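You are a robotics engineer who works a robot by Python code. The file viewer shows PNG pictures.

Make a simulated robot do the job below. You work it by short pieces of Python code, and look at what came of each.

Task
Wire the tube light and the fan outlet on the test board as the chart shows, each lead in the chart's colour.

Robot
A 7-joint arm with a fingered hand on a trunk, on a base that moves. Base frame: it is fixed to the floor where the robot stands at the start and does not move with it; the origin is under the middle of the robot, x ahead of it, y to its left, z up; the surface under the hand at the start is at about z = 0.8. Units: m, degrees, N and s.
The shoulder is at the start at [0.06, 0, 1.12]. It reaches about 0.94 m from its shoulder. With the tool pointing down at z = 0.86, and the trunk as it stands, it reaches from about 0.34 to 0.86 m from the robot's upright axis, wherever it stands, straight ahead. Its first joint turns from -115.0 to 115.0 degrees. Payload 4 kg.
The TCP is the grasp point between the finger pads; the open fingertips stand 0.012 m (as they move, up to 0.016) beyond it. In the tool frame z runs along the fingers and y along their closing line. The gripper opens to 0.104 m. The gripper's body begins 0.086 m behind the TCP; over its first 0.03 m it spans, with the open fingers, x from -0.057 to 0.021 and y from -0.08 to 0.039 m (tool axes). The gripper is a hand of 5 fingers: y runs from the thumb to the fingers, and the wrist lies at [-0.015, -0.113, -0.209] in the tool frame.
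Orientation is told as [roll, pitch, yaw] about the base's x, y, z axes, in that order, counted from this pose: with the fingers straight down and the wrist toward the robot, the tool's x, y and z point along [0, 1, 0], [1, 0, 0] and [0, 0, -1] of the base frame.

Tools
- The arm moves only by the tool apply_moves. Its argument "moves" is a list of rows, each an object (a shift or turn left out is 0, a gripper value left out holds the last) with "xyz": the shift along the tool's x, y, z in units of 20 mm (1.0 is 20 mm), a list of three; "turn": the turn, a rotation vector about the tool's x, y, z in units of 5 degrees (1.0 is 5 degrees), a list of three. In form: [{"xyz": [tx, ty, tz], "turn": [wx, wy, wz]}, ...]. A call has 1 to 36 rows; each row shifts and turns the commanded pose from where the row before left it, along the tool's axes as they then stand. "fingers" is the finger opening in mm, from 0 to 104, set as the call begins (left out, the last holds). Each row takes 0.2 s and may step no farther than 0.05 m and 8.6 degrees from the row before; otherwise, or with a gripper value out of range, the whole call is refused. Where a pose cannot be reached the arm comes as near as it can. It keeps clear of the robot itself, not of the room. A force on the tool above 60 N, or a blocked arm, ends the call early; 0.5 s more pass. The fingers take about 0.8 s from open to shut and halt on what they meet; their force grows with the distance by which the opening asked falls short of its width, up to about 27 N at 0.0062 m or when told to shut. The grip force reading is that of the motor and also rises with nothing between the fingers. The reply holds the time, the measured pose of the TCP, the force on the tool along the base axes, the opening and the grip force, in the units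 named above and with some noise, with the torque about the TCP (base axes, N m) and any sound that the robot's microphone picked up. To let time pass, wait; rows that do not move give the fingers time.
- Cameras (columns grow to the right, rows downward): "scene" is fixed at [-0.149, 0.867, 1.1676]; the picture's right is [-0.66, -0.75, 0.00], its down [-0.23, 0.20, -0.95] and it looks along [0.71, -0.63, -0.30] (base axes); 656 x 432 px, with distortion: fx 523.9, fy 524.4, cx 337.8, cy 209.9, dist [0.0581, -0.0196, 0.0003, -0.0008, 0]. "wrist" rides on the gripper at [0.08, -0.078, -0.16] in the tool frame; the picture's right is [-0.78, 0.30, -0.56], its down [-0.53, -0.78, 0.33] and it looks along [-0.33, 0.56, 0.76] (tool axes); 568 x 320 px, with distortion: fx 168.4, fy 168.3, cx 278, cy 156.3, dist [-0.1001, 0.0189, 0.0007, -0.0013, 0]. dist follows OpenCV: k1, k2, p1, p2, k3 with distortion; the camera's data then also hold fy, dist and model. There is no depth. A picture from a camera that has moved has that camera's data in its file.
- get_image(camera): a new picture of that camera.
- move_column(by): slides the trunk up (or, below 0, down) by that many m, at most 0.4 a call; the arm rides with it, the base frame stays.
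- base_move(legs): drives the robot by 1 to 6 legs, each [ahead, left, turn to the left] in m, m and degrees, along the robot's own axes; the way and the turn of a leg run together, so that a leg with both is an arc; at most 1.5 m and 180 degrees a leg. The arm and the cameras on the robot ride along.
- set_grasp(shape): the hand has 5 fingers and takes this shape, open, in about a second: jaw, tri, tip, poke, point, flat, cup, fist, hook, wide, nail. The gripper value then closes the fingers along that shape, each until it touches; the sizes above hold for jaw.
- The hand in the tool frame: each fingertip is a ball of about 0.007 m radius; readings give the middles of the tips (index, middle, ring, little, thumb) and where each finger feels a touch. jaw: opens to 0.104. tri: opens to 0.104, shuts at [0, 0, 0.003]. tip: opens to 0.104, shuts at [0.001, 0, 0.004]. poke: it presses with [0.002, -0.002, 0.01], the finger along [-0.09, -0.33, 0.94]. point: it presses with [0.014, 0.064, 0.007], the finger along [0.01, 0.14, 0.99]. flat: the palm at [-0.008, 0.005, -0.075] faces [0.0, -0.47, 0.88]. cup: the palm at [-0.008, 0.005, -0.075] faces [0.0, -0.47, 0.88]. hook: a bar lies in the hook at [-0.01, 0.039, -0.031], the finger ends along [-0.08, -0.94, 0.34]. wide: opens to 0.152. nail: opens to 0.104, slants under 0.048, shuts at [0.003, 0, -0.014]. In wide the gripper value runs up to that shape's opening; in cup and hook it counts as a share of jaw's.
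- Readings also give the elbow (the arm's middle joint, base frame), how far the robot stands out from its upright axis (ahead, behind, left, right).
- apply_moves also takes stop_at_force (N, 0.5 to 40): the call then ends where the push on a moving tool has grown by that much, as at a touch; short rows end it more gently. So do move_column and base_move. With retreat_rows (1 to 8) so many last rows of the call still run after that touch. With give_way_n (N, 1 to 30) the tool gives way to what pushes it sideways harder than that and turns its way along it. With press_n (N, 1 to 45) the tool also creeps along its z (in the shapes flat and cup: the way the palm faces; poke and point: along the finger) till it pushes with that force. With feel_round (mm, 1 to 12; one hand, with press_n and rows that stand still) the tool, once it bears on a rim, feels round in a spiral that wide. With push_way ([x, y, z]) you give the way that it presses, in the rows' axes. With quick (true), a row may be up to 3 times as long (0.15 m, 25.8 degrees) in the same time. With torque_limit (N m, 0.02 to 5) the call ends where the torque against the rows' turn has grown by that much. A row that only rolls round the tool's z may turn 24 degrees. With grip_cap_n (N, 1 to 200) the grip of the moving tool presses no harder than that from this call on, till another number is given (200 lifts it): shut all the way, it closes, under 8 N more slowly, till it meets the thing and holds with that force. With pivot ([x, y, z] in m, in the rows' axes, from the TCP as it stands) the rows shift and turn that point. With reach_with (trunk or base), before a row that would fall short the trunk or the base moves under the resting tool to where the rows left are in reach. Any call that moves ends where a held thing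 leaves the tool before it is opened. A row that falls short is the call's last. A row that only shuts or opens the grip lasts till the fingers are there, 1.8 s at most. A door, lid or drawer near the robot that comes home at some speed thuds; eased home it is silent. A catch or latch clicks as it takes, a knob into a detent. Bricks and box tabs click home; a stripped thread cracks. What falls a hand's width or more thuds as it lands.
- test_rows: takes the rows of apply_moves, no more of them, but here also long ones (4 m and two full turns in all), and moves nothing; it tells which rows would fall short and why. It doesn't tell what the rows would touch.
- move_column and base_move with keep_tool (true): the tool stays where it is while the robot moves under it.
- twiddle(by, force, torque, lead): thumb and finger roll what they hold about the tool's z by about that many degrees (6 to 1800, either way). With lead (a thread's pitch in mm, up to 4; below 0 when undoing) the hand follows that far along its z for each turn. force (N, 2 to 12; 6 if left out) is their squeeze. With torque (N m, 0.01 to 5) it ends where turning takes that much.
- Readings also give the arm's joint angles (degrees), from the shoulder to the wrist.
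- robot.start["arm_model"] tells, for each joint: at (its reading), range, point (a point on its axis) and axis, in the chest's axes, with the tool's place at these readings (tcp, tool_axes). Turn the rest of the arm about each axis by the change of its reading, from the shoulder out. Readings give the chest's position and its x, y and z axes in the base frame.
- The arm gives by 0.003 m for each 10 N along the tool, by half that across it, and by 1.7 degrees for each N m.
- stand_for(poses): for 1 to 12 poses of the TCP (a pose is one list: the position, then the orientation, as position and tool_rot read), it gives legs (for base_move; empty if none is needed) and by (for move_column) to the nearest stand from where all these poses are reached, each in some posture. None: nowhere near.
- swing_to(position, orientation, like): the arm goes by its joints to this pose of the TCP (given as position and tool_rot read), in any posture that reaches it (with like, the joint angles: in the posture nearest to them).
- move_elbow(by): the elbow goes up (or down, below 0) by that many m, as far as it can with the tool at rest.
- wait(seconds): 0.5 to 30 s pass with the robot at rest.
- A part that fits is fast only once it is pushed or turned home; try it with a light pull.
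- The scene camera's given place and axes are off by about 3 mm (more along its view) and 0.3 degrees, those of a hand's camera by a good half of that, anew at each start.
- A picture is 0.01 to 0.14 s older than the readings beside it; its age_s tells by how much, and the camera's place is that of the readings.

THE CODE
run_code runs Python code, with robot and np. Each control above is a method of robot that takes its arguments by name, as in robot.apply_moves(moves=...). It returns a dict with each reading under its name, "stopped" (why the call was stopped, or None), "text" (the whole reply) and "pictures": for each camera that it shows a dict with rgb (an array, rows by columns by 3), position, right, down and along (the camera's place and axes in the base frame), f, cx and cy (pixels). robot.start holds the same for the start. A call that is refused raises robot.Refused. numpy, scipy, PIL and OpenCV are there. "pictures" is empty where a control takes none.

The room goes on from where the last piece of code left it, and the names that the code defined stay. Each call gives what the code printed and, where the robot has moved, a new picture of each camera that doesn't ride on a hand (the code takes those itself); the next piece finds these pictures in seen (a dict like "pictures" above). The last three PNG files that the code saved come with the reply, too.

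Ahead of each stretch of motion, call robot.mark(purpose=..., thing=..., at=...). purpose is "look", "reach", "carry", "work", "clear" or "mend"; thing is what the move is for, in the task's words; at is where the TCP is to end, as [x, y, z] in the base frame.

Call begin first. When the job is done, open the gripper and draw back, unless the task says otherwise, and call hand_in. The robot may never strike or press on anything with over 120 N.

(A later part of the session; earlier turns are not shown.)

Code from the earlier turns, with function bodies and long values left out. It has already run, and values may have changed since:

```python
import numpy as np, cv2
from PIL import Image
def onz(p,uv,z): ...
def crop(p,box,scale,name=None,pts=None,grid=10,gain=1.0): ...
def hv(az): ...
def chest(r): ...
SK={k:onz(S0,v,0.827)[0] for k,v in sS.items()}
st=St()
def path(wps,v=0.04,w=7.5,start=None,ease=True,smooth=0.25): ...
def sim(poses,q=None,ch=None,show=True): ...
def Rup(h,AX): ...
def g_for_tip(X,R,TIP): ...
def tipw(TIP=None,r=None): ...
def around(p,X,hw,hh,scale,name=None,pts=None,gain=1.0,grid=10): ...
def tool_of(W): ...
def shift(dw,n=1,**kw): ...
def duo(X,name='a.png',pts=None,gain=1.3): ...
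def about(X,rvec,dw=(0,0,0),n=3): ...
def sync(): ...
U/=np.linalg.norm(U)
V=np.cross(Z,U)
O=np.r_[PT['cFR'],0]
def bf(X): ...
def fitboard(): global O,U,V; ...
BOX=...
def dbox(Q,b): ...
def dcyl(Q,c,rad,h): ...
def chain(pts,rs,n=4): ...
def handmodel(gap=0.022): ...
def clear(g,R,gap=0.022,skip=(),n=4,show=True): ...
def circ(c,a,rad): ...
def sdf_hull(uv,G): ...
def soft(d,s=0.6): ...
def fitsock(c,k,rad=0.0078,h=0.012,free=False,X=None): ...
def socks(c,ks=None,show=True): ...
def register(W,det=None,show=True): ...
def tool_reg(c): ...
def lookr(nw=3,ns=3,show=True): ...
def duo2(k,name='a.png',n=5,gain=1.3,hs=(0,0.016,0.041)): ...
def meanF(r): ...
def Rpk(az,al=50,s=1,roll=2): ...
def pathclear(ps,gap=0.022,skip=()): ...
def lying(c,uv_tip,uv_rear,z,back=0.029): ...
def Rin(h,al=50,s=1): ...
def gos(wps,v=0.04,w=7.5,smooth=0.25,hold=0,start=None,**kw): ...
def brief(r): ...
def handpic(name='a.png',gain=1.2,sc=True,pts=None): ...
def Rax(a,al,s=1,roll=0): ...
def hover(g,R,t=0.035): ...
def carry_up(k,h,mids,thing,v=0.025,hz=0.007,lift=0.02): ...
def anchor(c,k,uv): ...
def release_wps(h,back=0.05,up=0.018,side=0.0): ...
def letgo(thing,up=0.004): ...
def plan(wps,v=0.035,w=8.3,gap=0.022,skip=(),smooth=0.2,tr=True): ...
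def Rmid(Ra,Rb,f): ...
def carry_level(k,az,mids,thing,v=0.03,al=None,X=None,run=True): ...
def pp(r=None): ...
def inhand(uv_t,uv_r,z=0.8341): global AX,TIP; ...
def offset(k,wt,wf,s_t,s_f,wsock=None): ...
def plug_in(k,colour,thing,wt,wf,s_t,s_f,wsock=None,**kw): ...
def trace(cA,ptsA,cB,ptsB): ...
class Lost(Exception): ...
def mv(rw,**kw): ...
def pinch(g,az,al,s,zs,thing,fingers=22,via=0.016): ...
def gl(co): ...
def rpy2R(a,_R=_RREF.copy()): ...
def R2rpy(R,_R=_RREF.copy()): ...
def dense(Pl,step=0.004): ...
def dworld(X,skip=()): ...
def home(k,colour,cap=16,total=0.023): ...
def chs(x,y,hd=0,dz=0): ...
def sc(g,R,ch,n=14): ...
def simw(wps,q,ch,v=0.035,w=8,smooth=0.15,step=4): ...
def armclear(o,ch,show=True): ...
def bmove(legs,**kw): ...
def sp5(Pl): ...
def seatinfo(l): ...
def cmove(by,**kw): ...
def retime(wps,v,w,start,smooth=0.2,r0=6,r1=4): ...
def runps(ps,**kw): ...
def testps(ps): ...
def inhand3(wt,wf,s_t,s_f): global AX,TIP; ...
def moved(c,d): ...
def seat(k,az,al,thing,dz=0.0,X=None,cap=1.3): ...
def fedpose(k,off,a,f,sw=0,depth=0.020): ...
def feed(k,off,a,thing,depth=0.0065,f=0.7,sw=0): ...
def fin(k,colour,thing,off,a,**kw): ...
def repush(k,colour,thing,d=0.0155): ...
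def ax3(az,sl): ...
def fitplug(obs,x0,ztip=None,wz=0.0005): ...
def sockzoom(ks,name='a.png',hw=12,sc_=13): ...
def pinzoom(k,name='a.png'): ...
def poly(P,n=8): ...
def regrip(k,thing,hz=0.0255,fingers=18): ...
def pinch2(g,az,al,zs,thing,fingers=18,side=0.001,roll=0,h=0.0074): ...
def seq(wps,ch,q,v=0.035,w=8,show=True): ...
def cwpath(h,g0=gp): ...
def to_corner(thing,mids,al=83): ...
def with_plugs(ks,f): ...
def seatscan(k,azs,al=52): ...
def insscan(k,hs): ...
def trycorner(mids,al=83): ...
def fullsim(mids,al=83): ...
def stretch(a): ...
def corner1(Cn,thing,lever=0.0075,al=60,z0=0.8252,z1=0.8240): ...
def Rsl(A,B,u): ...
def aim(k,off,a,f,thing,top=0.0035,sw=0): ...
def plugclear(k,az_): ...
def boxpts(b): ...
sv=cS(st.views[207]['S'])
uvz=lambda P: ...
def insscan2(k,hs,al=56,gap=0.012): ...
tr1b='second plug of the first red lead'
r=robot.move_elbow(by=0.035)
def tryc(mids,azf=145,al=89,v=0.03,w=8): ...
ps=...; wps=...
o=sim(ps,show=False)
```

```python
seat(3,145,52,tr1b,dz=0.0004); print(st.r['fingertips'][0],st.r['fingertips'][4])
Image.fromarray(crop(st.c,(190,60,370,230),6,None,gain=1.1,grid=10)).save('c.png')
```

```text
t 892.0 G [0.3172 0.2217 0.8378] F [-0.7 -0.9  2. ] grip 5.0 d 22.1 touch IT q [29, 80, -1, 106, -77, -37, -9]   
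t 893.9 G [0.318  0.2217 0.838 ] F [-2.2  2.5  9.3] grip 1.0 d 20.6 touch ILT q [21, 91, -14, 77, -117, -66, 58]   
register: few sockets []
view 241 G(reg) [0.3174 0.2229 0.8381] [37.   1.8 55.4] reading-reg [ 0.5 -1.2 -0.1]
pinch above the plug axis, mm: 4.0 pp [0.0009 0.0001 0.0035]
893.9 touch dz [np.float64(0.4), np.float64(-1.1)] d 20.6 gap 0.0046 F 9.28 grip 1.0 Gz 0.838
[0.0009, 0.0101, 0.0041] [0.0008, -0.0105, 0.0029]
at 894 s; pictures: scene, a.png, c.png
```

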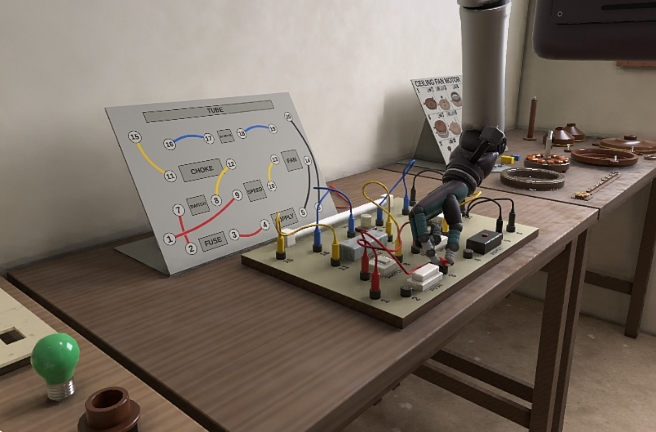

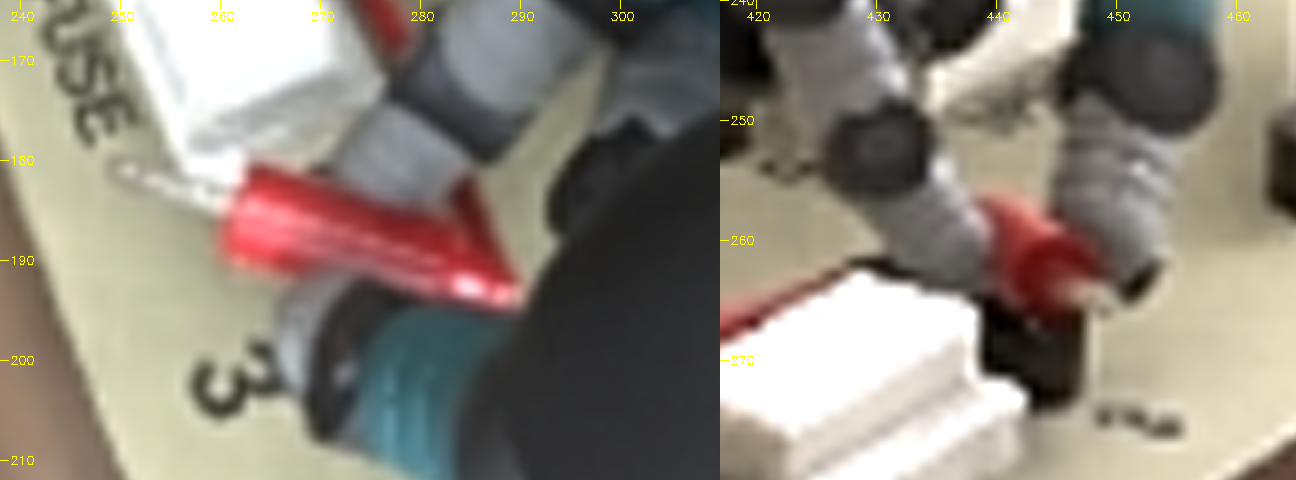

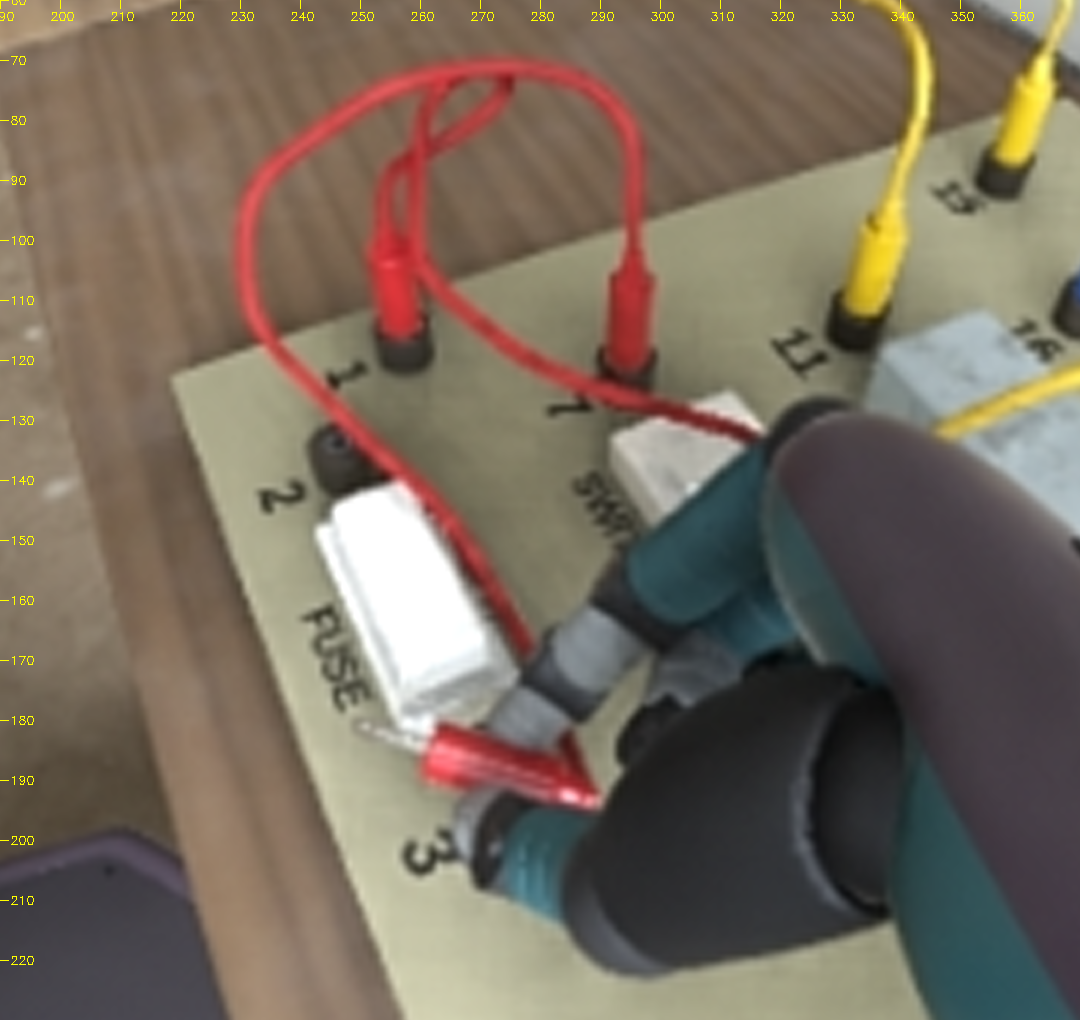

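```python
print(st.r['touch']); Lw=st.p+st.R@np.array(st.r['touch'][3]); print('touch at',Lw,'socket 9',SK[9])
T,A=fitplug([(st.c,(249.3,180.7),0),(st.c,(261,184.8),0.016),(st.c,(283,190.3),0.041),(st.s,(449.3,265.3),0),(st.s,(445,262.8),0.016)],np.r_[st.g+hv(145)*0.032,145,-10]); At=A@st.R; print(T-A*0.032-st.g, At,'al',np.degrees(np.arctan2(At[0],At[2])),'TIP',(T-st.p)@st.R)
for az_ in (120,125,130,135,145):
    k=3; print(k,az_,clear(SK[k]+[0,0,0.0056],Rpk(az_,52),0.008,skip=('s%d'%k,),show=False)[:2],'| plug',plugclear(k,az_))
for al in (54,62,66): print(al); insscan2(2,(140,150,160,170),al=al)
for al in (54,62,66):
    A_=np.array([np.sin(np.radians(al)),0,np.cos(np.radians(al))]); Ri=Rup(155,A_); R0=st.R
    wps=[(st.g+[0,0,0.022],R0),(np.array([0.30,0.255,0.895]),Rmid(R0,Ri,0.3)),(np.array([0.29,0.31,0.90]),Rmid(R0,Ri,0.8)),(SK[2]+[0,0,0.05],Ri),(SK[2]+[0,0,0.012],Ri)]
    ps=retime(wps,0.012,6.5,(st.g,st.R),smooth=0.1,r0=3,r1=4); sim(ps); testps(ps)
```

```text
[[0.0013, 0.0058, 0.0041], None, None, [-0.054, 0.0187, -0.0717], [-0.0004, -0.0043, 0.0031]]
touch at [0.4013 0.1879 0.8649] socket 9 [0.4012 0.186  0.8281]
tip [0.2911 0.2387 0.8419] az 149.0 slope -7.9 sd [0.2 0.3 0.4 1.1 2.2] res [-0.8  0.6  0.7  0.  -0.4  0.1 -0.7 -0.1 -0.4 -0.3]
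[ 0.0008 -0.0005 -0.0007] [ 0.8706 -0.0662  0.4874] al 60.75676903782493 TIP [ 0.0272 -0.0012  0.0192]
3 120 [(12.4, 'curl', 'r19'), (12.5, 'curl', 'p9')] | plug (-0.7, 'fusetop')
3 125 [(7.5, 'curl', 'r19'), (8.5, 'curl', 'p9')] | plug (1.9, 'fusetop')
3 130 [(3.4, 'curl', 'r19'), (6.0, 'curl', 'p9')] | plug (4.1, 'fuse')
3 135 [(-2.5, 'curl', 'r19'), (-0.0, 'curl', 'p9')] | plug (5.2, 'fuse')
3 145 [(-9.9, 'palm', 'r19'), (-8.2, 'curl', 'r19')] | plug (8.0, 'fuse')
54
  ins 2 140 [(3.8, 'curl', 'p1'), (10.0, 'curl', 'r19'), (10.4, 'index', 'p1')]
  ins 2 150 [(8.9, 'tips', 'fusetop'), (10.9, 'curl', 'p1'), (11.6, 'tips', 'fuse')]
  ins 2 160 [(7.6, 'tips', 'fusetop'), (10.7, 'tips', 'fuse'), (13.7, 'thumb', 'fusetop')]
  ins 2 170 [(6.6, 'tips', 'fusetop'), (10.0, 'thumb', 'fusetop'), (10.1, 'tips', 'fuse')]
62
  ins 2 140 [(6.5, 'curl', 'p1'), (10.6, 'tips', 'fusetop'), (11.0, 'index', 'p1')]
  ins 2 150 [(8.9, 'tips', 'fusetop'), (11.6, 'tips', 'fuse'), (13.9, 'curl', 'p1')]
  ins 2 160 [(7.6, 'tips', 'fusetop'), (10.7, 'tips', 'fuse'), (13.7, 'thumb', 'fusetop')]
  ins 2 170 [(6.6, 'tips', 'fusetop'), (9.6, 'thumb', 'fusetop'), (10.1, 'tips', 'fuse')]
66
  ins 2 140 [(7.9, 'curl', 'p1'), (10.6, 'tips', 'fusetop'), (11.3, 'index', 'p1')]
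  ins 2 150 [(9.0, 'tips', 'fusetop'), (11.6, 'tips', 'fuse'), (15.4, 'curl', 'p1')]
  ins 2 160 [(7.6, 'tips', 'fusetop'), (10.7, 'tips', 'fuse'), (13.7, 'thumb', 'fusetop')]
  ins 2 170 [(6.7, 'tips', 'fusetop'), (9.4, 'thumb', 'fusetop'), (10.1, 'tips', 'fuse')]
sim n 23 end [  25.  110.   10.  115.  -34.  -92. -102.    0.] min [  14.   72.  -15.   77. -117.  -97. -102.    0.] max [ 25. 110.  10. 130. -26. -42.  58.   0.]
every row is in reach
sim n 25 end [  36.  117.   12.  111.  -44.  -92. -116.    0.] min [  15.   72.  -15.   77. -117. -100. -116.    0.] max [ 36. 117.  12. 130. -27. -42.  58.   0.]
every row is in reach
sim n 25 end [  41.  120.   12.  108.  -50.  -92. -121.    0.] min [  16.   72.  -15.   77. -117. -100. -121.    0.] max [ 41. 120.  12. 130. -28. -42.  58.   0.]
every row is in reach
at 894 s; pictures: scene
```

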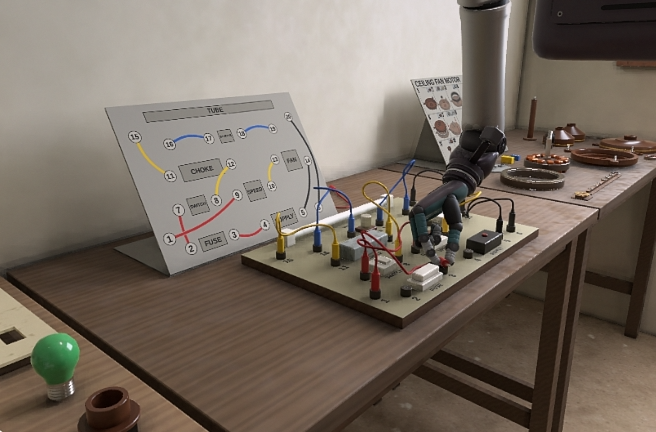

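```python
TIP=(T-st.p)@st.R; AX=At.copy()
mv([{'xyz':[0,0,0]}]*2,fingers=0,grip_cap_n=7); seatinfo(st.r)
h=156; Ri=Rup(h,AX); gi=g_for_tip(SK[2]+[0,0,0.007],Ri,TIP); R0=st.R; g0=st.g-[0,0,0.0028]
wps=[(g0+[0,0,0.025],R0),(np.array([0.30,0.235,0.895]),Rmid(R0,Ri,0.3)),(np.array([0.285,0.28,0.925]),Rmid(R0,Ri,0.75)),(gi+[-0.012,-0.008,0.05],Ri)]
ps=retime(wps,0.012,6.5,(g0,st.R),smooth=0.1,r0=3,r1=3); o=sim(ps); pathclear(ps[4:],0.012,skip=('s3',))
st.g=g0
if testps(ps):
    robot.mark(purpose='carry',thing=tr1b+' to socket 2',at=[float(x) for x in gi])
    runps(ps); seatinfo(st.r); lookr(4,4)
    Image.fromarray(crop(st.s,(300,160,480,320),6,None,gain=1.2,grid=10)).save('b.png')
    Image.fromarray(crop(st.c,(170,90,370,260),6,None,gain=1.1,grid=10)).save('c.png')
```

```text
t 894.9 G [0.317  0.2213 0.8382] F [-1.9  2.4  8.6] grip 6.8 d 20.0 touch ILT q [21, 91, -14, 77, -117, -66, 58]   
894.9 touch dz [np.float64(-0.8), np.float64(-0.6)] d 20.0 gap 0.0033 F 8.62 grip 6.8 Gz 0.8382
sim n 21 end [  40.  108.    9.  125.  -49.  -95. -116.    0.] min [  19.   71.  -15.   77. -116.  -96. -116.    0.] max [ 40. 108.   9. 133. -39. -45.  58.   0.]
path clearance [(7.3, 'curl', 'r19', 0), (17.7, 'curl', 'r19', 1), (31.0, 'curl', 'r19', 2)]
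every row is in reach
t 899.8 G [0.293  0.3152 0.9165] F [ 0.5 -0.4 -0.3] grip 7.0 d 20.0 touch IT q [26, 105, 6, 126, -40, -103, -106]   
899.8 touch dz [np.float64(0.6), np.float64(0.1)] d 20.0 gap 0.0046 F -0.3 grip 7.0 Gz 0.9165
reg n 2 rot [ 0.04 -0.05  0.02] mm [-0.3 -0.7 -0.4] med res 0.14
view 242 G(reg) [0.2926 0.3157 0.9144] [-59.6  -3.8  65.4] reading-reg [ 0.4 -0.5  2. ]
at 900 s; pictures: scene, b.png, c.png
```

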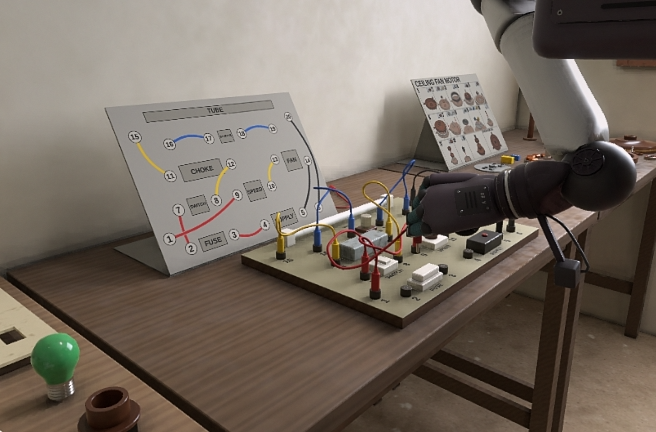

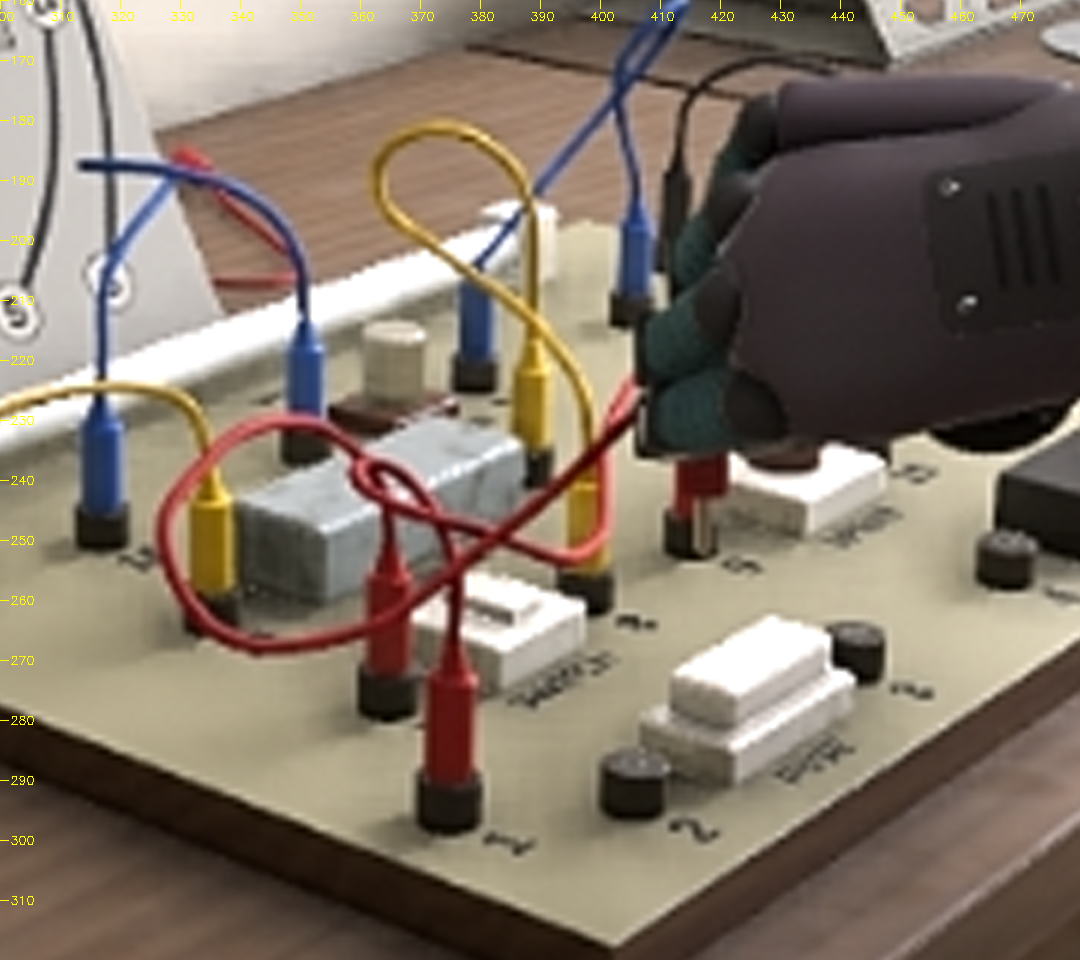

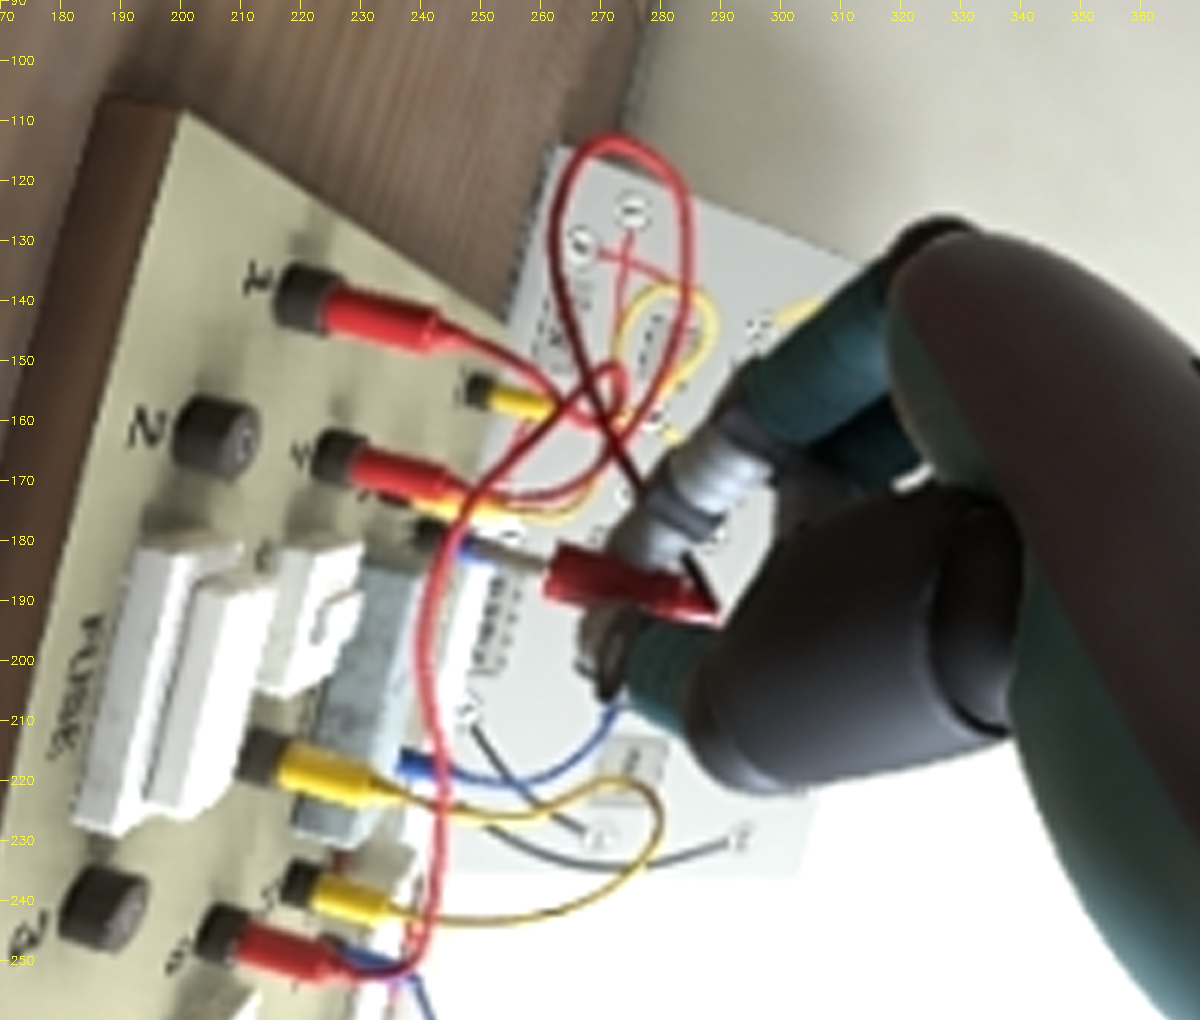

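```python
ps=retime([(gi+[-0.002,-0.001,0.012],Ri),(gi,Ri)],0.009,6,(st.g,st.R),smooth=0.05,r0=2,r1=3); sim(ps); pathclear(ps,0.012,skip=('s2',))
if testps(ps):
    runps(ps); seatinfo(st.r); duo2(2,hs=(0,.007,.023,.048)); pinzoom(2,'b.png')
```

```text
sim n 9 end [  44.  114.   11.  115.  -52.  -88. -117.    0.] min [  31.  106.    8.  115.  -52. -100. -117.    0.] max [  44.  114.   11.  125.  -43.  -88. -109.    0.]
path clearance [(14.9, 'tips', 'r19', 6), (15.2, 'tips', 'r19', 7), (15.5, 'tips', 'r19', 8)]
every row is in reach
t 902.2 G [0.3021 0.3242 0.8687] F [-0.7  0.  -0.5] grip 7.2 d 20.0 touch IT q [29, 112, 8, 116, -42, -98, -108]   
902.2 touch dz [np.float64(0.8), np.float64(1.0)] d 20.0 gap 0.0046 F -0.5 grip 7.2 Gz 0.8687
register: few sockets []
view 243 G(reg) [0.3022 0.3251 0.8674] [-60.7  -3.9  65.8] reading-reg [-0.1 -0.8  1.3]
at 902 s; pictures: scene, a.png, b.png
```

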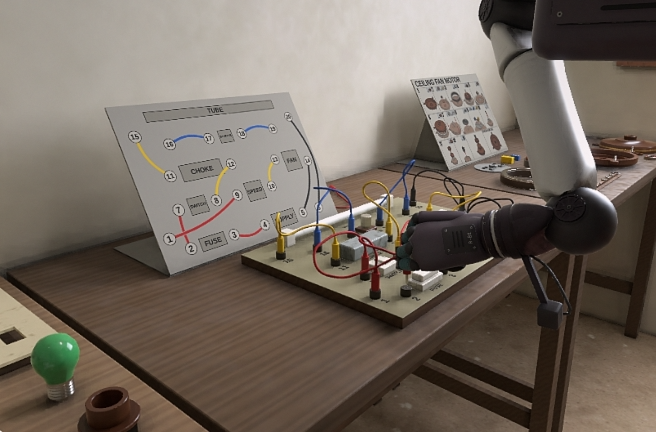

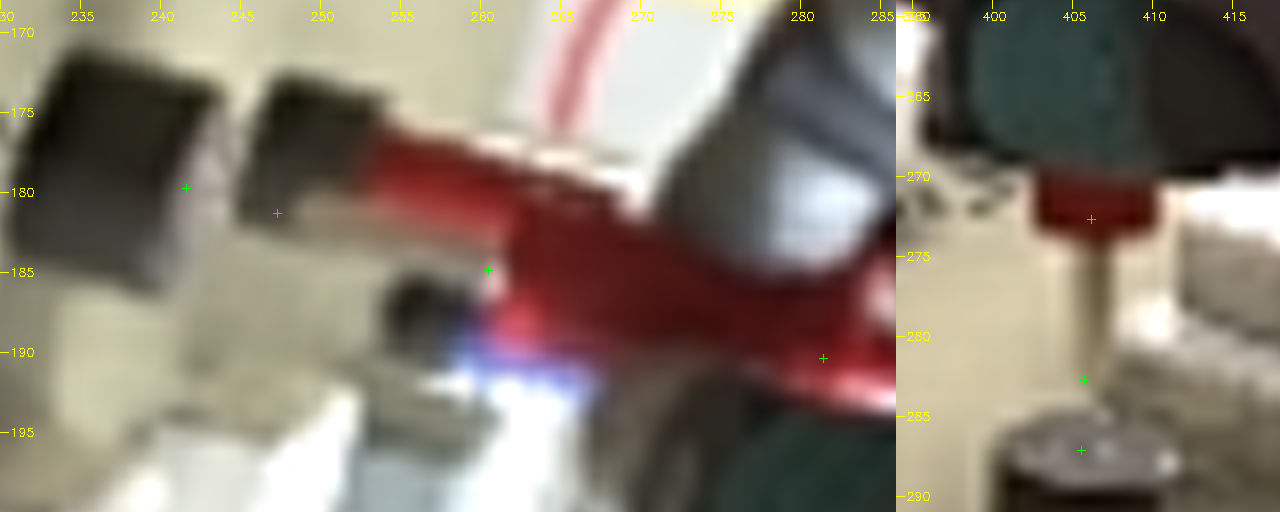

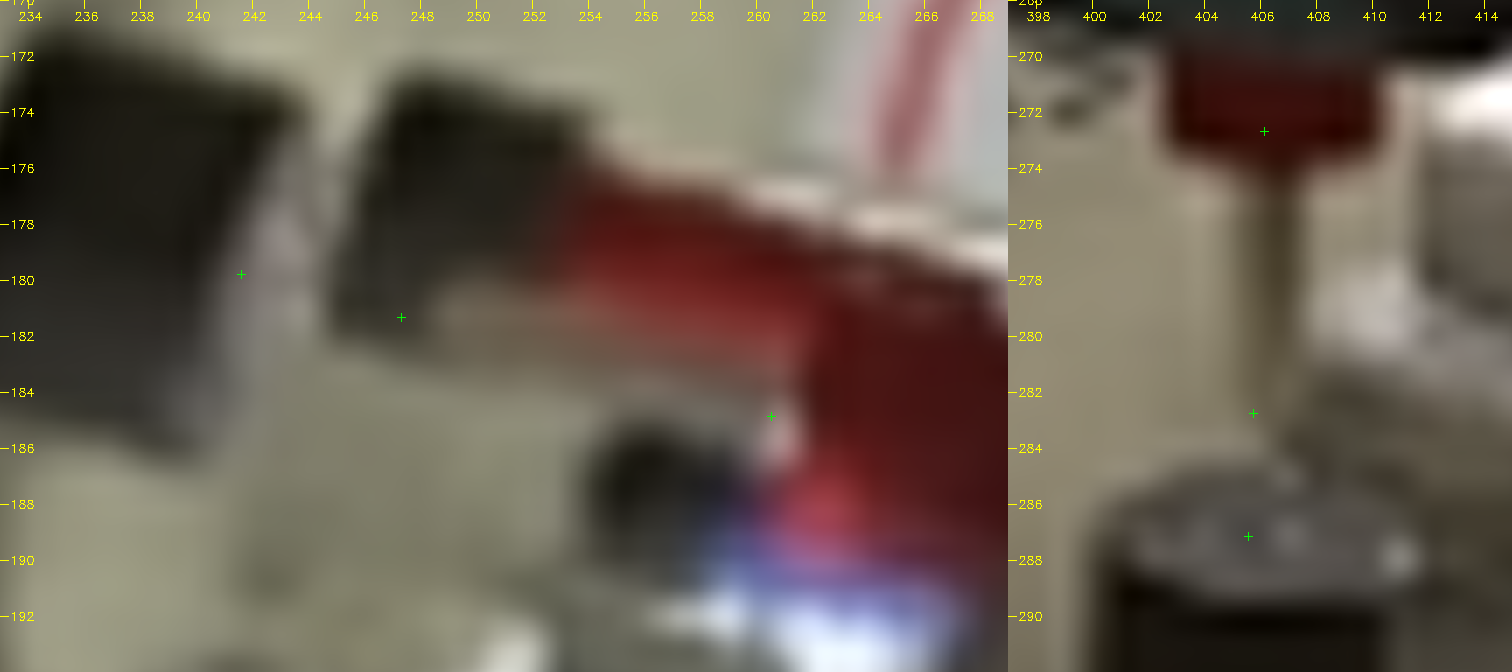

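```python
off,a=offset(2,(248.5,181.5),(261.5,185.0),(406.1,282.7),(406.4,272.5))
g2,R2=fedpose(2,off,a,0.5,depth=0.023); p_=path([(g2,R2)],v=0.005,w=4,start=(st.g,st.R)); sim(p_); clear(g2+[0,0,0.004],R2,0.012,skip=('s2',))
if testps(p_) and np.hypot(*off[:2])<0.004:
    fin(2,'red',tr1b,off,a,f=0.5)
```

```text
socket residual [1.46 0.55]
tip mm [-1.1  0.4  8.1] [array([-0.32, -0.27]), array([ 0.07, -0.33])] lean [ 1.2 -0.3] len 15.8
sim n 8 end [  43.  118.   11.  109.  -52.  -88. -114.    0.] min [  32.  113.    9.  109.  -52.  -96. -114.    0.] max [  43.  118.   11.  115.  -44.  -88. -109.    0.]
[(8.1, 'tips', 'fusetop'), (9.1, 'tips', 'fuse'), (13.9, 'thumb', 'fusetop'), (16.4, 'thumb', 'fuse')]
every row is in reach
t 903.8 G [0.3026 0.3245 0.8563] F [0.3 0.5 3. ] grip 6.8 d 20.2 touch IT q [27, 113, 8, 113, -41, -99, -105]   
t 904.4 G [0.3026 0.3247 0.8563] F [0.8 0.8 3. ] grip 15.5 d 18.0 touch IT q [27, 113, 8, 113, -41, -99, -105]   
t 906.3 G [0.3021 0.3243 0.8413] F [-1.3  0.3 13.4] grip 15.5 d 18.1 touch IT q [20, 114, 6, 110, -36, -103, -99] heard: snap  
register: few sockets []
view 244 G(reg) [0.3029 0.3239 0.84  ] [-61.1  -4.2  65.8] reading-reg [-0.7  0.4  1.4]
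{19: 'blue', 18: 'blue', 13: 'yellow', 10: 'yellow', 14: 'black', 5: 'black', 6: 'black', 16: 'blue', 17: 'blue', 8: 'yellow', 12: 'yellow', 15: 'yellow', 11: 'yellow', 20: 'black', 7: 'red', 1: 'red', 9: 'red', 2: 'red'}
at 906 s; pictures: scene, a.png
```

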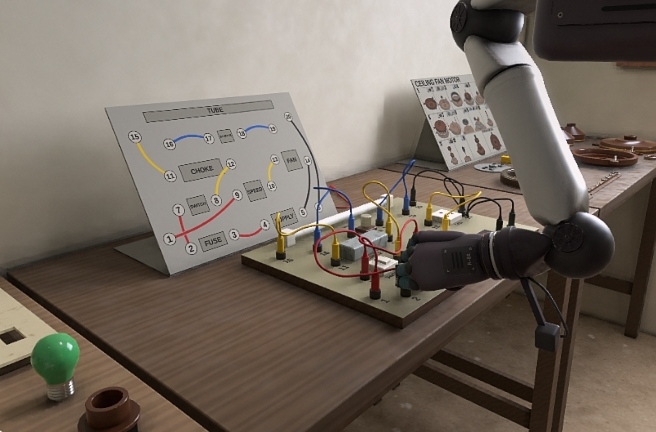

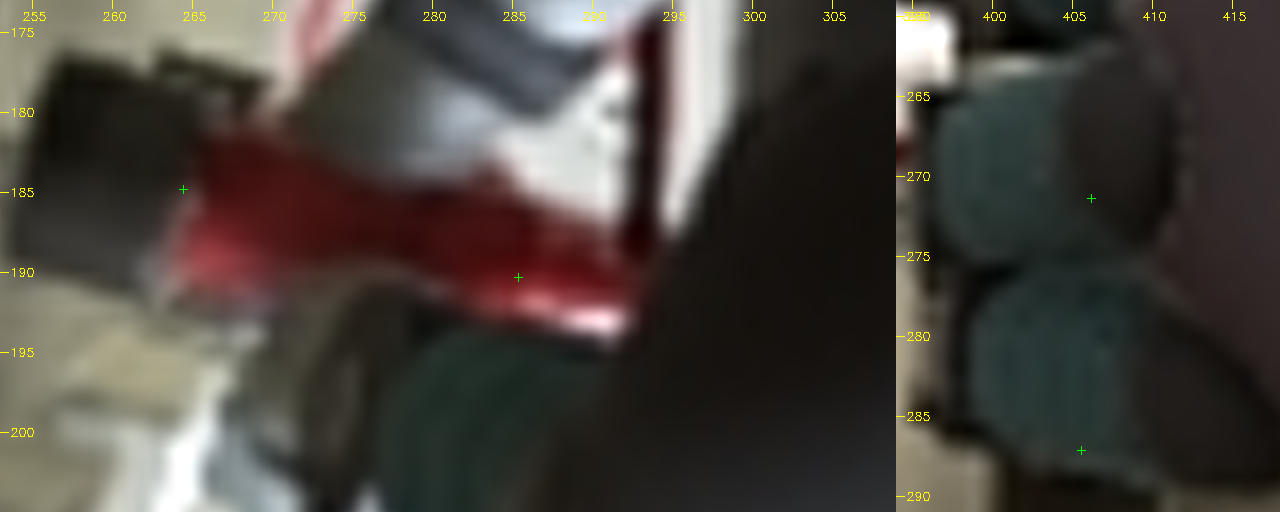

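```python
Xf=SK[4]-V*0.04
Image.fromarray(around(sv,Xf,44,28,13,pts=boxpts('supply'),gain=1.3)).save('b.png')
def scan4():
    for az_ in list(range(120,361,15)):
        print(4,az_,[clear(SK[4]+[0,0,0.006],Rpk(az_,al),0.008,skip=('s4',),show=False)[:2] for al in (52,62)],'| 83',clear(SK[4]+[0,0,0.0075],Rpk(az_,83),0.008,skip=('s4',),show=False)[0],'| plug',plugclear(4,az_))
    insscan2(4,range(120,221,10),al=56)
with_plugs([3],scan4)
insscan2(3,range(150,251,10),al=56)
print(O,U,V,SK[5],SK[6])
```

```text
4 120 [[(-1.6, 'curl', 'supply'), (0.6, 'thumb', 'supply')], [(3.5, 'thumb', 'supply'), (5.1, 'curl', 'supply')]] | 83 (10.2, 'thumb', 'supply') | plug (-5.7, 'supply')
4 135 [[(-3.8, 'curl', 'p10'), (-1.2, 'curl', 'y1013')], [(1.8, 'thumb', 'supply'), (8.2, 'tips', 'supply')]] | 83 (7.5, 'thumb', 'supply') | plug (-1.8, 'supply')
4 150 [[(-2.0, 'curl', 'knob'), (-0.7, 'thumb', 'supply')], [(1.3, 'thumb', 'supply'), (6.2, 'tips', 'supply')]] | 83 (5.9, 'thumb', 'supply') | plug (5.6, 'supply')
4 165 [[(-3.5, 'curl', 'knob'), (-0.7, 'thumb', 'supply')], [(1.2, 'thumb', 'supply'), (4.8, 'tips', 'supply')]] | 83 (4.9, 'tips', 'supply') | plug (13.3, 'supply')
4 180 [[(-0.6, 'thumb', 'supply'), (1.3, 'curl', 'knob')], [(1.3, 'thumb', 'supply'), (4.2, 'tips', 'supply')]] | 83 (4.3, 'tips', 'supply') | plug (16.8, 'supply')
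4 195 [[(-6.5, 'curl', 'p9'), (-1.8, 'curl', 'r19')], [(2.0, 'curl', 'r19'), (2.0, 'thumb', 'supply')]] | 83 (4.4, 'tips', 'supply') | plug (15.9, 'supply')
4 210 [[(-13.8, 'palm', 'r19'), (-2.6, 'curl', 'r19')], [(-3.7, 'curl', 'r19'), (-3.7, 'palm', 'r19')]] | 83 (5.4, 'tips', 'supply') | plug (11.8, 'supply')
4 225 [[(-17.0, 'palm', 'r19'), (7.2, 'tips', 'supply')], [(1.1, 'palm', 'r19'), (7.1, 'tips', 'supply')]] | 83 (7.0, 'tips', 'supply') | plug (5.7, 'supply')
4 240 [[(-10.9, 'wrist', 'y812'), (-9.2, 'palm', 'r19')], [(8.6, 'palm', 'r19'), (9.5, 'tips', 'supply')]] | 83 (9.3, 'tips', 'supply') | plug (-1.6, 'supply')
4 255 [[(-3.9, 'curl', 'p3'), (-0.4, 'palm', 'r19')], [(0.7, 'curl', 'p3'), (12.2, 'tips', 'supply')]] | 83 (12.1, 'tips', 'supply') | plug (-7.6, 'supply')
4 270 [[(-5.5, 'curl', 'p3'), (-1.2, 'palm', 'p3')], [(3.3, 'curl', 'p3'), (13.6, 'palm', 'p3')]] | 83 (15.1, 'tips', 'supply') | plug (-8.9, 'supply')
4 285 [[(2.5, 'curl', 'p3'), (8.5, 'palm', 'p3')], [(10.3, 'curl', 'p3'), (15.4, 'tips', 'supply')]] | 83 (15.0, 'index', 'supply') | plug (-8.9, 'supply')
4 300 [[(12.8, 'tips', 'supply'), (14.5, 'curl', 'p3')], [(12.9, 'tips', 'supply'), (13.7, 'index', 'supply')]] | 83 (10.3, 'index', 'supply') | plug (-7.5, 'supply')
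4 315 [[(10.1, 'index', 'supply'), (10.5, 'tips', 'supply')], [(8.8, 'index', 'supply'), (10.5, 'tips', 'supply')]] | 83 (6.3, 'index', 'supply') | plug (-1.5, 'supply')
4 330 [[(5.4, 'index', 'supply'), (8.5, 'tips', 'supply')], [(4.6, 'index', 'supply'), (8.6, 'tips', 'supply')]] | 83 (3.3, 'index', 'supply') | plug (5.9, 'supply')
4 345 [[(1.6, 'index', 'supply'), (7.2, 'tips', 'supply')], [(1.3, 'index', 'supply'), (7.2, 'tips', 'supply')]] | 83 (1.4, 'index', 'supply') | plug (11.9, 'supply')
4 360 [[(-1.1, 'index', 'supply'), (6.4, 'tips', 'supply')], [(-0.7, 'index', 'supply'), (6.4, 'tips', 'supply')]] | 83 (0.6, 'index', 'supply') | plug (16.0, 'supply')
  ins 4 120 [(1.3, 'index', 'p3'), (7.5, 'palm', 'p3'), (11.1, 'tips', 'supply')]
  ins 4 130 [(3.7, 'index', 'p3'), (8.9, 'tips', 'supply'), (15.6, 'palm', 'p3')]
  ins 4 140 [(7.0, 'tips', 'supply'), (11.5, 'index', 'p3'), (15.2, 'thumb', 'supply')]
  ins 4 150 [(5.4, 'tips', 'supply'), (11.2, 'thumb', 'supply'), (20.3, 'index', 'p3')]
  ins 4 160 [(4.0, 'tips', 'supply'), (7.5, 'thumb', 'supply'), (24.5, 'index', 'board')]
  ins 4 170 [(3.1, 'tips', 'supply'), (4.6, 'thumb', 'supply'), (24.5, 'index', 'board')]
  ins 4 180 [(2.5, 'tips', 'supply'), (3.2, 'thumb', 'supply'), (24.5, 'index', 'board')]
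  ins 4 190 [(2.4, 'tips', 'supply'), (3.0, 'thumb', 'supply'), (24.5, 'index', 'board')]
  ins 4 200 [(2.6, 'tips', 'supply'), (3.0, 'thumb', 'supply'), (24.5, 'index', 'board')]
  ins 4 210 [(3.0, 'thumb', 'supply'), (3.3, 'tips', 'supply'), (24.5, 'index', 'board')]
  ins 4 220 [(3.0, 'thumb', 'supply'), (4.4, 'tips', 'supply'), (24.5, 'index', 'board')]
  ins 3 150 [(0.9, 'index', 'fusetop'), (10.7, 'tips', 'fusetop'), (12.0, 'index', 'fuse')]
  ins 3 160 [(0.8, 'index', 'fusetop'), (9.5, 'tips', 'fusetop'), (11.8, 'tips', 'fuse')]
  ins 3 170 [(0.9, 'index', 'fusetop'), (8.6, 'tips', 'fusetop'), (11.2, 'tips', 'fuse')]
  ins 3 180 [(1.5, 'index', 'fusetop'), (8.1, 'tips', 'fusetop'), (10.8, 'tips', 'fuse')]
  ins 3 190 [(2.7, 'index', 'fusetop'), (7.9, 'tips', 'fusetop'), (10.7, 'tips', 'fuse')]
  ins 3 200 [(5.4, 'index', 'fusetop'), (8.1, 'tips', 'fusetop'), (10.8, 'tips', 'fuse')]
  ins 3 210 [(8.6, 'tips', 'fusetop'), (8.8, 'index', 'fusetop'), (11.2, 'tips', 'fuse')]
  ins 3 220 [(9.5, 'tips', 'fusetop'), (11.8, 'tips', 'fuse'), (12.6, 'index', 'fusetop')]
  ins 3 230 [(10.8, 'tips', 'fusetop'), (12.7, 'tips', 'fuse'), (16.5, 'index', 'fusetop')]
  ins 3 240 [(12.3, 'tips', 'fusetop'), (13.8, 'tips', 'fuse'), (19.7, 'cam', 'p5')]
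  ins 3 250 [(-14.5, 'cam', 'p5'), (-10.3, 'cam', 'k5'), (14.0, 'tips', 'fusetop')]
[ 0.3217 -0.0965  0.    ] [0.9918 0.1279 0.    ] [-0.1279  0.9918  0.    ] [0.3423 0.0171 0.8281] [ 0.3494 -0.0375  0.8281]
at 906 s; pictures: b.png
```

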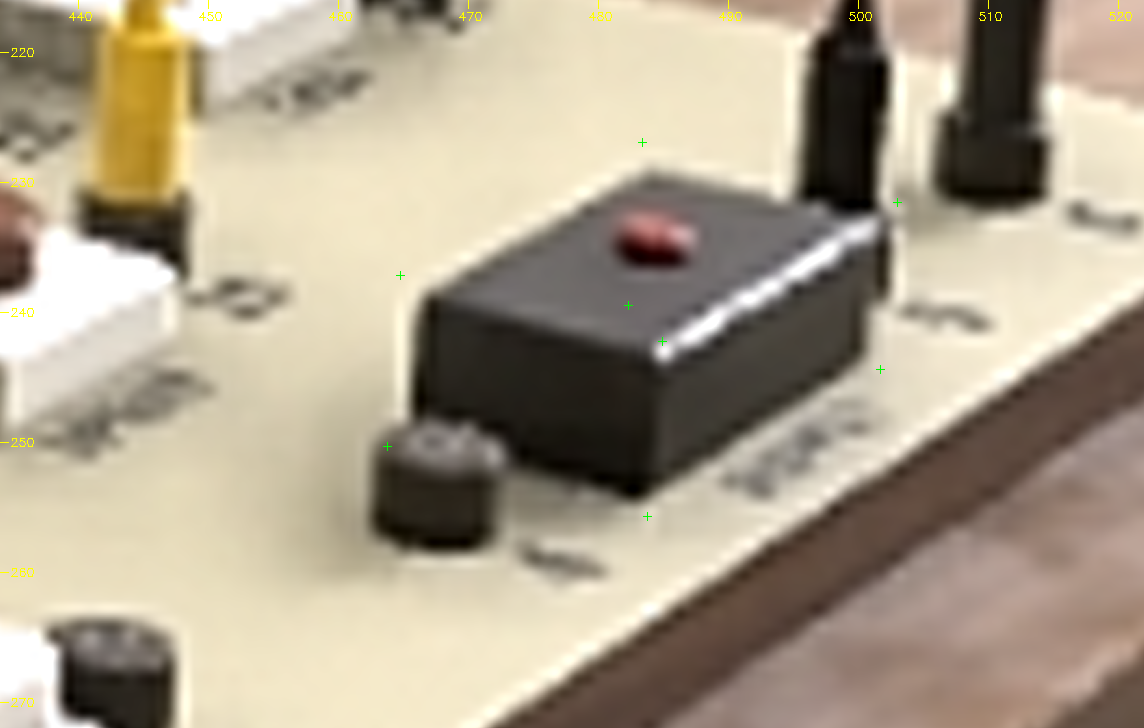

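```python
print('bottom',uvz(onz(sv,[(483.3,254.4),(500.5,243.3)],0.816)))
for zt in (0.836,0.838,0.840): print(zt,uvz(onz(sv,[(484,229.2),(501.7,233.3),(484.8,243.2),(466.5,238.7)],zt)).tolist())
BOX['supply']=(0.017,0.053,0.137,0.203,0,0.022)
def scan4():
    for az_ in (140,150,160,170,180,190,225,320,330,340):
        print(4,az_,[clear(SK[4]+[0,0,0.006],Rpk(az_,al),0.008,skip=('s4',),show=False)[:2] for al in (56,60)],'| 83',clear(SK[4]+[0,0,0.0075],Rpk(az_,83),0.008,skip=('s4',),show=False)[0],'| plug',plugclear(4,az_))
    insscan2(4,range(140,181,10),al=60)
with_plugs([3],scan4)
```

```text
bottom [[0.0193 0.2009]
 [0.0199 0.1304]]
0.836 [[0.0535, 0.1317], [0.0192, 0.1312], [0.0196, 0.1981], [0.054, 0.1989]]
0.838 [[0.0511, 0.137], [0.017, 0.1365], [0.0174, 0.203], [0.0516, 0.2038]]
0.84 [[0.0487, 0.1423], [0.0148, 0.1419], [0.0152, 0.2079], [0.0492, 0.2087]]
4 140 [[(2.0, 'curl', 'p10'), (4.0, 'thumb', 'supply')], [(4.9, 'thumb', 'supply'), (8.5, 'curl', 'knob')]] | 83 (10.6, 'tips', 'supply') | plug (3.5, 'supply')
4 150 [[(1.7, 'curl', 'knob'), (3.6, 'thumb', 'supply')], [(4.5, 'thumb', 'supply'), (5.8, 'curl', 'knob')]] | 83 (9.3, 'tips', 'supply') | plug (8.6, 'supply')
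4 160 [[(0.8, 'curl', 'knob'), (3.5, 'thumb', 'supply')], [(4.3, 'thumb', 'supply'), (5.1, 'curl', 'knob')]] | 83 (8.3, 'tips', 'supply') | plug (13.8, 'supply')
4 170 [[(1.5, 'curl', 'knob'), (3.6, 'thumb', 'supply')], [(4.4, 'thumb', 'supply'), (5.8, 'curl', 'knob')]] | 83 (7.6, 'tips', 'supply') | plug (18.3, 'supply')
4 180 [[(3.9, 'thumb', 'supply'), (4.5, 'curl', 'knob')], [(4.7, 'thumb', 'supply'), (7.2, 'tips', 'supply')]] | 83 (7.3, 'tips', 'supply') | plug (19.8, 'supply')
4 190 [[(0.3, 'curl', 'p9'), (4.6, 'thumb', 'supply')], [(3.1, 'curl', 'p9'), (5.3, 'thumb', 'supply')]] | 83 (7.3, 'tips', 'supply') | plug (20.3, 'supply')
4 225 [[(-10.0, 'palm', 'r19'), (6.3, 'curl', 'r19')], [(-2.7, 'palm', 'r19'), (6.8, 'curl', 'r19')]] | 83 (10.0, 'tips', 'supply') | plug (8.5, 'supply')
4 320 [[(11.8, 'index', 'supply'), (12.8, 'tips', 'supply')], [(11.4, 'index', 'supply'), (12.8, 'tips', 'supply')]] | 83 (9.4, 'index', 'supply') | plug (3.1, 'supply')
4 330 [[(9.0, 'index', 'supply'), (11.6, 'tips', 'supply')], [(8.7, 'index', 'supply'), (11.6, 'tips', 'supply')]] | 83 (7.5, 'index', 'supply') | plug (8.6, 'supply')
4 340 [[(6.6, 'index', 'supply'), (10.6, 'tips', 'supply')], [(6.4, 'index', 'supply'), (10.6, 'tips', 'supply')]] | 83 (6.2, 'index', 'supply') | plug (13.6, 'supply')
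  ins 4 140 [(10.6, 'tips', 'supply'), (10.8, 'index', 'p3'), (16.3, 'curl', 'p3')]
  ins 4 150 [(9.0, 'tips', 'supply'), (15.3, 'thumb', 'supply'), (20.2, 'index', 'p3')]
  ins 4 160 [(7.7, 'tips', 'supply'), (11.4, 'thumb', 'supply'), (23.7, 'index', 'board')]
  ins 4 170 [(6.8, 'tips', 'supply'), (8.2, 'thumb', 'supply'), (23.7, 'index', 'board')]
  ins 4 180 [(6.0, 'thumb', 'supply'), (6.2, 'tips', 'supply'), (23.7, 'index', 'board')]
at 906 s; pictures: none, as the robot has not moved
```

```python
c=st.views[210]['c']
ZP=onz(c,np.array([(793,231),(748,229),(680,229),(610,228),(588,234),(582,245),(590,258),(612,266),(700,266),(757,262),(810,264)])/2-0.25,0.802); print(ZP.round(3))
c=st.views[206]['c']; print('seam',onz(c,np.array([(408,22),(530,140),(648,252)])/2,0.7998).round(3),'ring',onz(c,np.array([(715,230),(745,290),(800,335)])/2,0.7998).round(3),'stand',onz(c,np.array([(482,15),(607,131)])/2,0.7998).round(3))
c=st.views[210]['c']; print('chart',onz(c,np.array([(518,217),(674,163)])/2,0.7998).round(3))
g0=st.g+[0,0,0.002]; R0=st.R; Rh=Rpk(112,86,1,0)
wps=[(g0+hv(156)*0.028+[0,0,0.010],R0),(np.array([0.265,0.335,0.90]),Rmid(R0,Rh,0.2)),(np.array([0.33,0.35,1.02]),Rmid(R0,Rh,0.7)),(np.array([0.47,0.36,1.09]),Rh),(np.array([0.56,0.365,1.10]),Rh)]
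ps=retime(wps,0.032,7,(g0,R0),smooth=0.1,r0=4,r1=3); o=sim(ps); print(np.round(o[:,5]),np.abs(np.diff(o[:,:7],axis=0)).max()); pathclear(ps[2:],0.02); testps(ps)
```

```text
[[ 0.902  0.01   0.802]
 [ 0.864  0.028  0.802]
 [ 0.807  0.05   0.802]
 [ 0.751  0.075  0.802]
 [ 0.73   0.075  0.802]
 [ 0.72   0.065  0.802]
 [ 0.72   0.048  0.802]
 [ 0.732  0.033  0.802]
 [ 0.798  0.006  0.802]
 [ 0.845 -0.008  0.802]
 [ 0.886 -0.026  0.802]]
seam [[ 0.954 -0.298  0.8  ]
 [ 0.795 -0.314  0.8  ]
 [ 0.654 -0.337  0.8  ]] ring [[ 0.622 -0.466  0.8  ]
 [ 0.554 -0.431  0.8  ]
 [ 0.463 -0.469  0.8  ]] stand [[ 0.969 -0.4    0.8  ]
 [ 0.782 -0.426  0.8  ]]
chart [[0.681 0.125 0.8  ]
 [0.863 0.145 0.8  ]]
sim n 20 end [  34.   59.   51.   98.   98.  -18. -138.    0.] min [  25.   53.    7.   98.  -46. -100. -138.    0.] max [ 52. 117.  60. 142.  98. -13. -95.   0.]
[-100.  -99.  -98.  -95.  -92.  -88.  -83.  -77.  -71.  -64.  -56.  -48.  -41.  -33.  -25.  -18.  -13.  -13.  -16.  -18.] 14.091151595554635
path clearance [(17.3, 'tips', 'p2', 0), (23.9, 'tips', 'p2', 1), (38.8, 'tips', 'p2', 2)]
would fall short: row 7, 8, 9, 10, 11, 12, 13, 14, 15, 16 (row 7: the arm would meet the robot's body; short by 0.009 m and 3.0 degrees; another posture of the arm reaches the last pose; with reach_with the robot looks for a place from which the rows are in reach)
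at 906 s; pictures: scene
```

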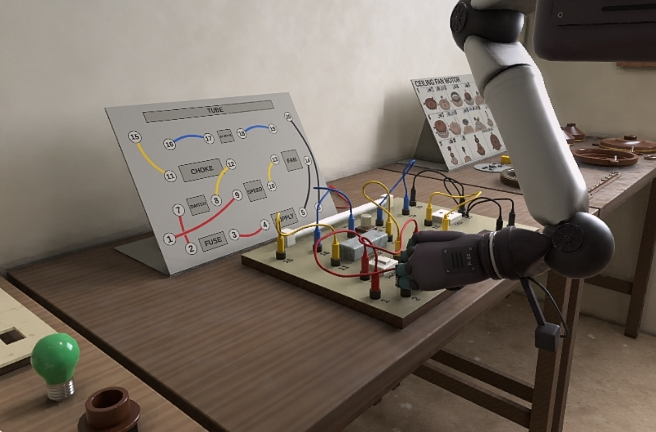

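```python
GD=np.array([0.743,0.053,0.809])
ch0=chest(st.r); print(ch0)
def tryout(mids,azf,v=0.032):
    Rh=Rpk(azf,86,1,0)
    wps=[(g0+hv(156)*0.026+[0,0,0.012],R0)]+[(np.array(m),R_) for m,R_ in mids]+[(np.array([0.56,0.365,1.09]),Rh)]
    ps=retime(wps,v,7,(g0,R0),smooth=0.1,r0=4,r1=3); o=sim(ps); print('  ',np.round(o[:,5]),np.abs(np.diff(o[:,:7],axis=0)).max().round(1)); pathclear(ps[2:],0.02); testps(ps)
    p2=path([(GD-[0.146,-0.345,0]+[0,0,0.05],Rh),(GD-[0.146,-0.345,0],Rh)],v=0.03,start=ps[-1]); o2=sim(p2,q=o[-1,:7])
    return wps,ps
Rv=Rpk(150,92,1,0)
tryout([((0.272,0.33,0.89),Rmid(R0,Rv,0.45)),((0.29,0.32,0.955),Rv),((0.42,0.34,1.05),Rpk(130,80,1,0))],112)
tryout([((0.272,0.33,0.89),Rmid(R0,Rv,0.45)),((0.29,0.32,0.955),Rv),((0.42,0.34,1.05),Rpk(120,80,1,-10))],92);
```

```text
(array([-0.0543,  0.28  ,  1.3404]), array([[ 1.    ,  0.0007,  0.0004],
       [-0.0007,  1.    ,  0.0003],
       [-0.0004, -0.0003,  1.    ]]))
sim n 23 end [ 18.  50.  26.  97.  -8.   4. -19.   0.] min [  18.   50.    7.   97.  -45. -100. -110.    0.] max [ 49. 115.  46. 133.  -8.   4. -19.   0.]
   [-100.  -98.  -97.  -92.  -86.  -79.  -71.  -61.  -49.  -37.  -24.  -15.   -9.   -5.   -1.    3.    4.    3.    3.    3.    3.    4.    4.] 12.8
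path clearance [(15.3, 'tips', 'p2', 0), (15.9, 'tips', 'p2', 1), (18.0, 'tips', 'p2', 2)]
every row is in reach
sim n 11 end [  9.  94.  23.  64. -14.  -7. -23.   0.] min [  9.  52.  21.  64. -14.  -7. -23.   0.] max [ 17.  94.  26.  97.  -8.   2. -19.   0.]
sim n 23 end [ -4.  45.   4. 101.  28.  -3. -24.   0.] min [  -4.   45.    4.  101.  -45. -100. -110.    0.] max [ 54. 115.  45. 133.  28.  -3. -24.   0.]
   [-100.  -98.  -97.  -92.  -86.  -79.  -71.  -61.  -49.  -37.  -24.  -16.  -14.  -13.  -13.  -13.  -14.  -15.  -15.  -12.   -8.   -4.   -3.] 12.8
path clearance [(15.3, 'tips', 'p2', 0), (15.9, 'tips', 'p2', 1), (18.0, 'tips', 'p2', 2)]
every row is in reach
sim n 11 end [ -3.  90.  11.  68.  22. -16. -24.   0.] min [ -3.  47.   5.  68.  22. -16. -24.   0.] max [ -2.  90.  11. 100.  28.  -4. -24.   0.]
at 906 s; pictures: scene
```

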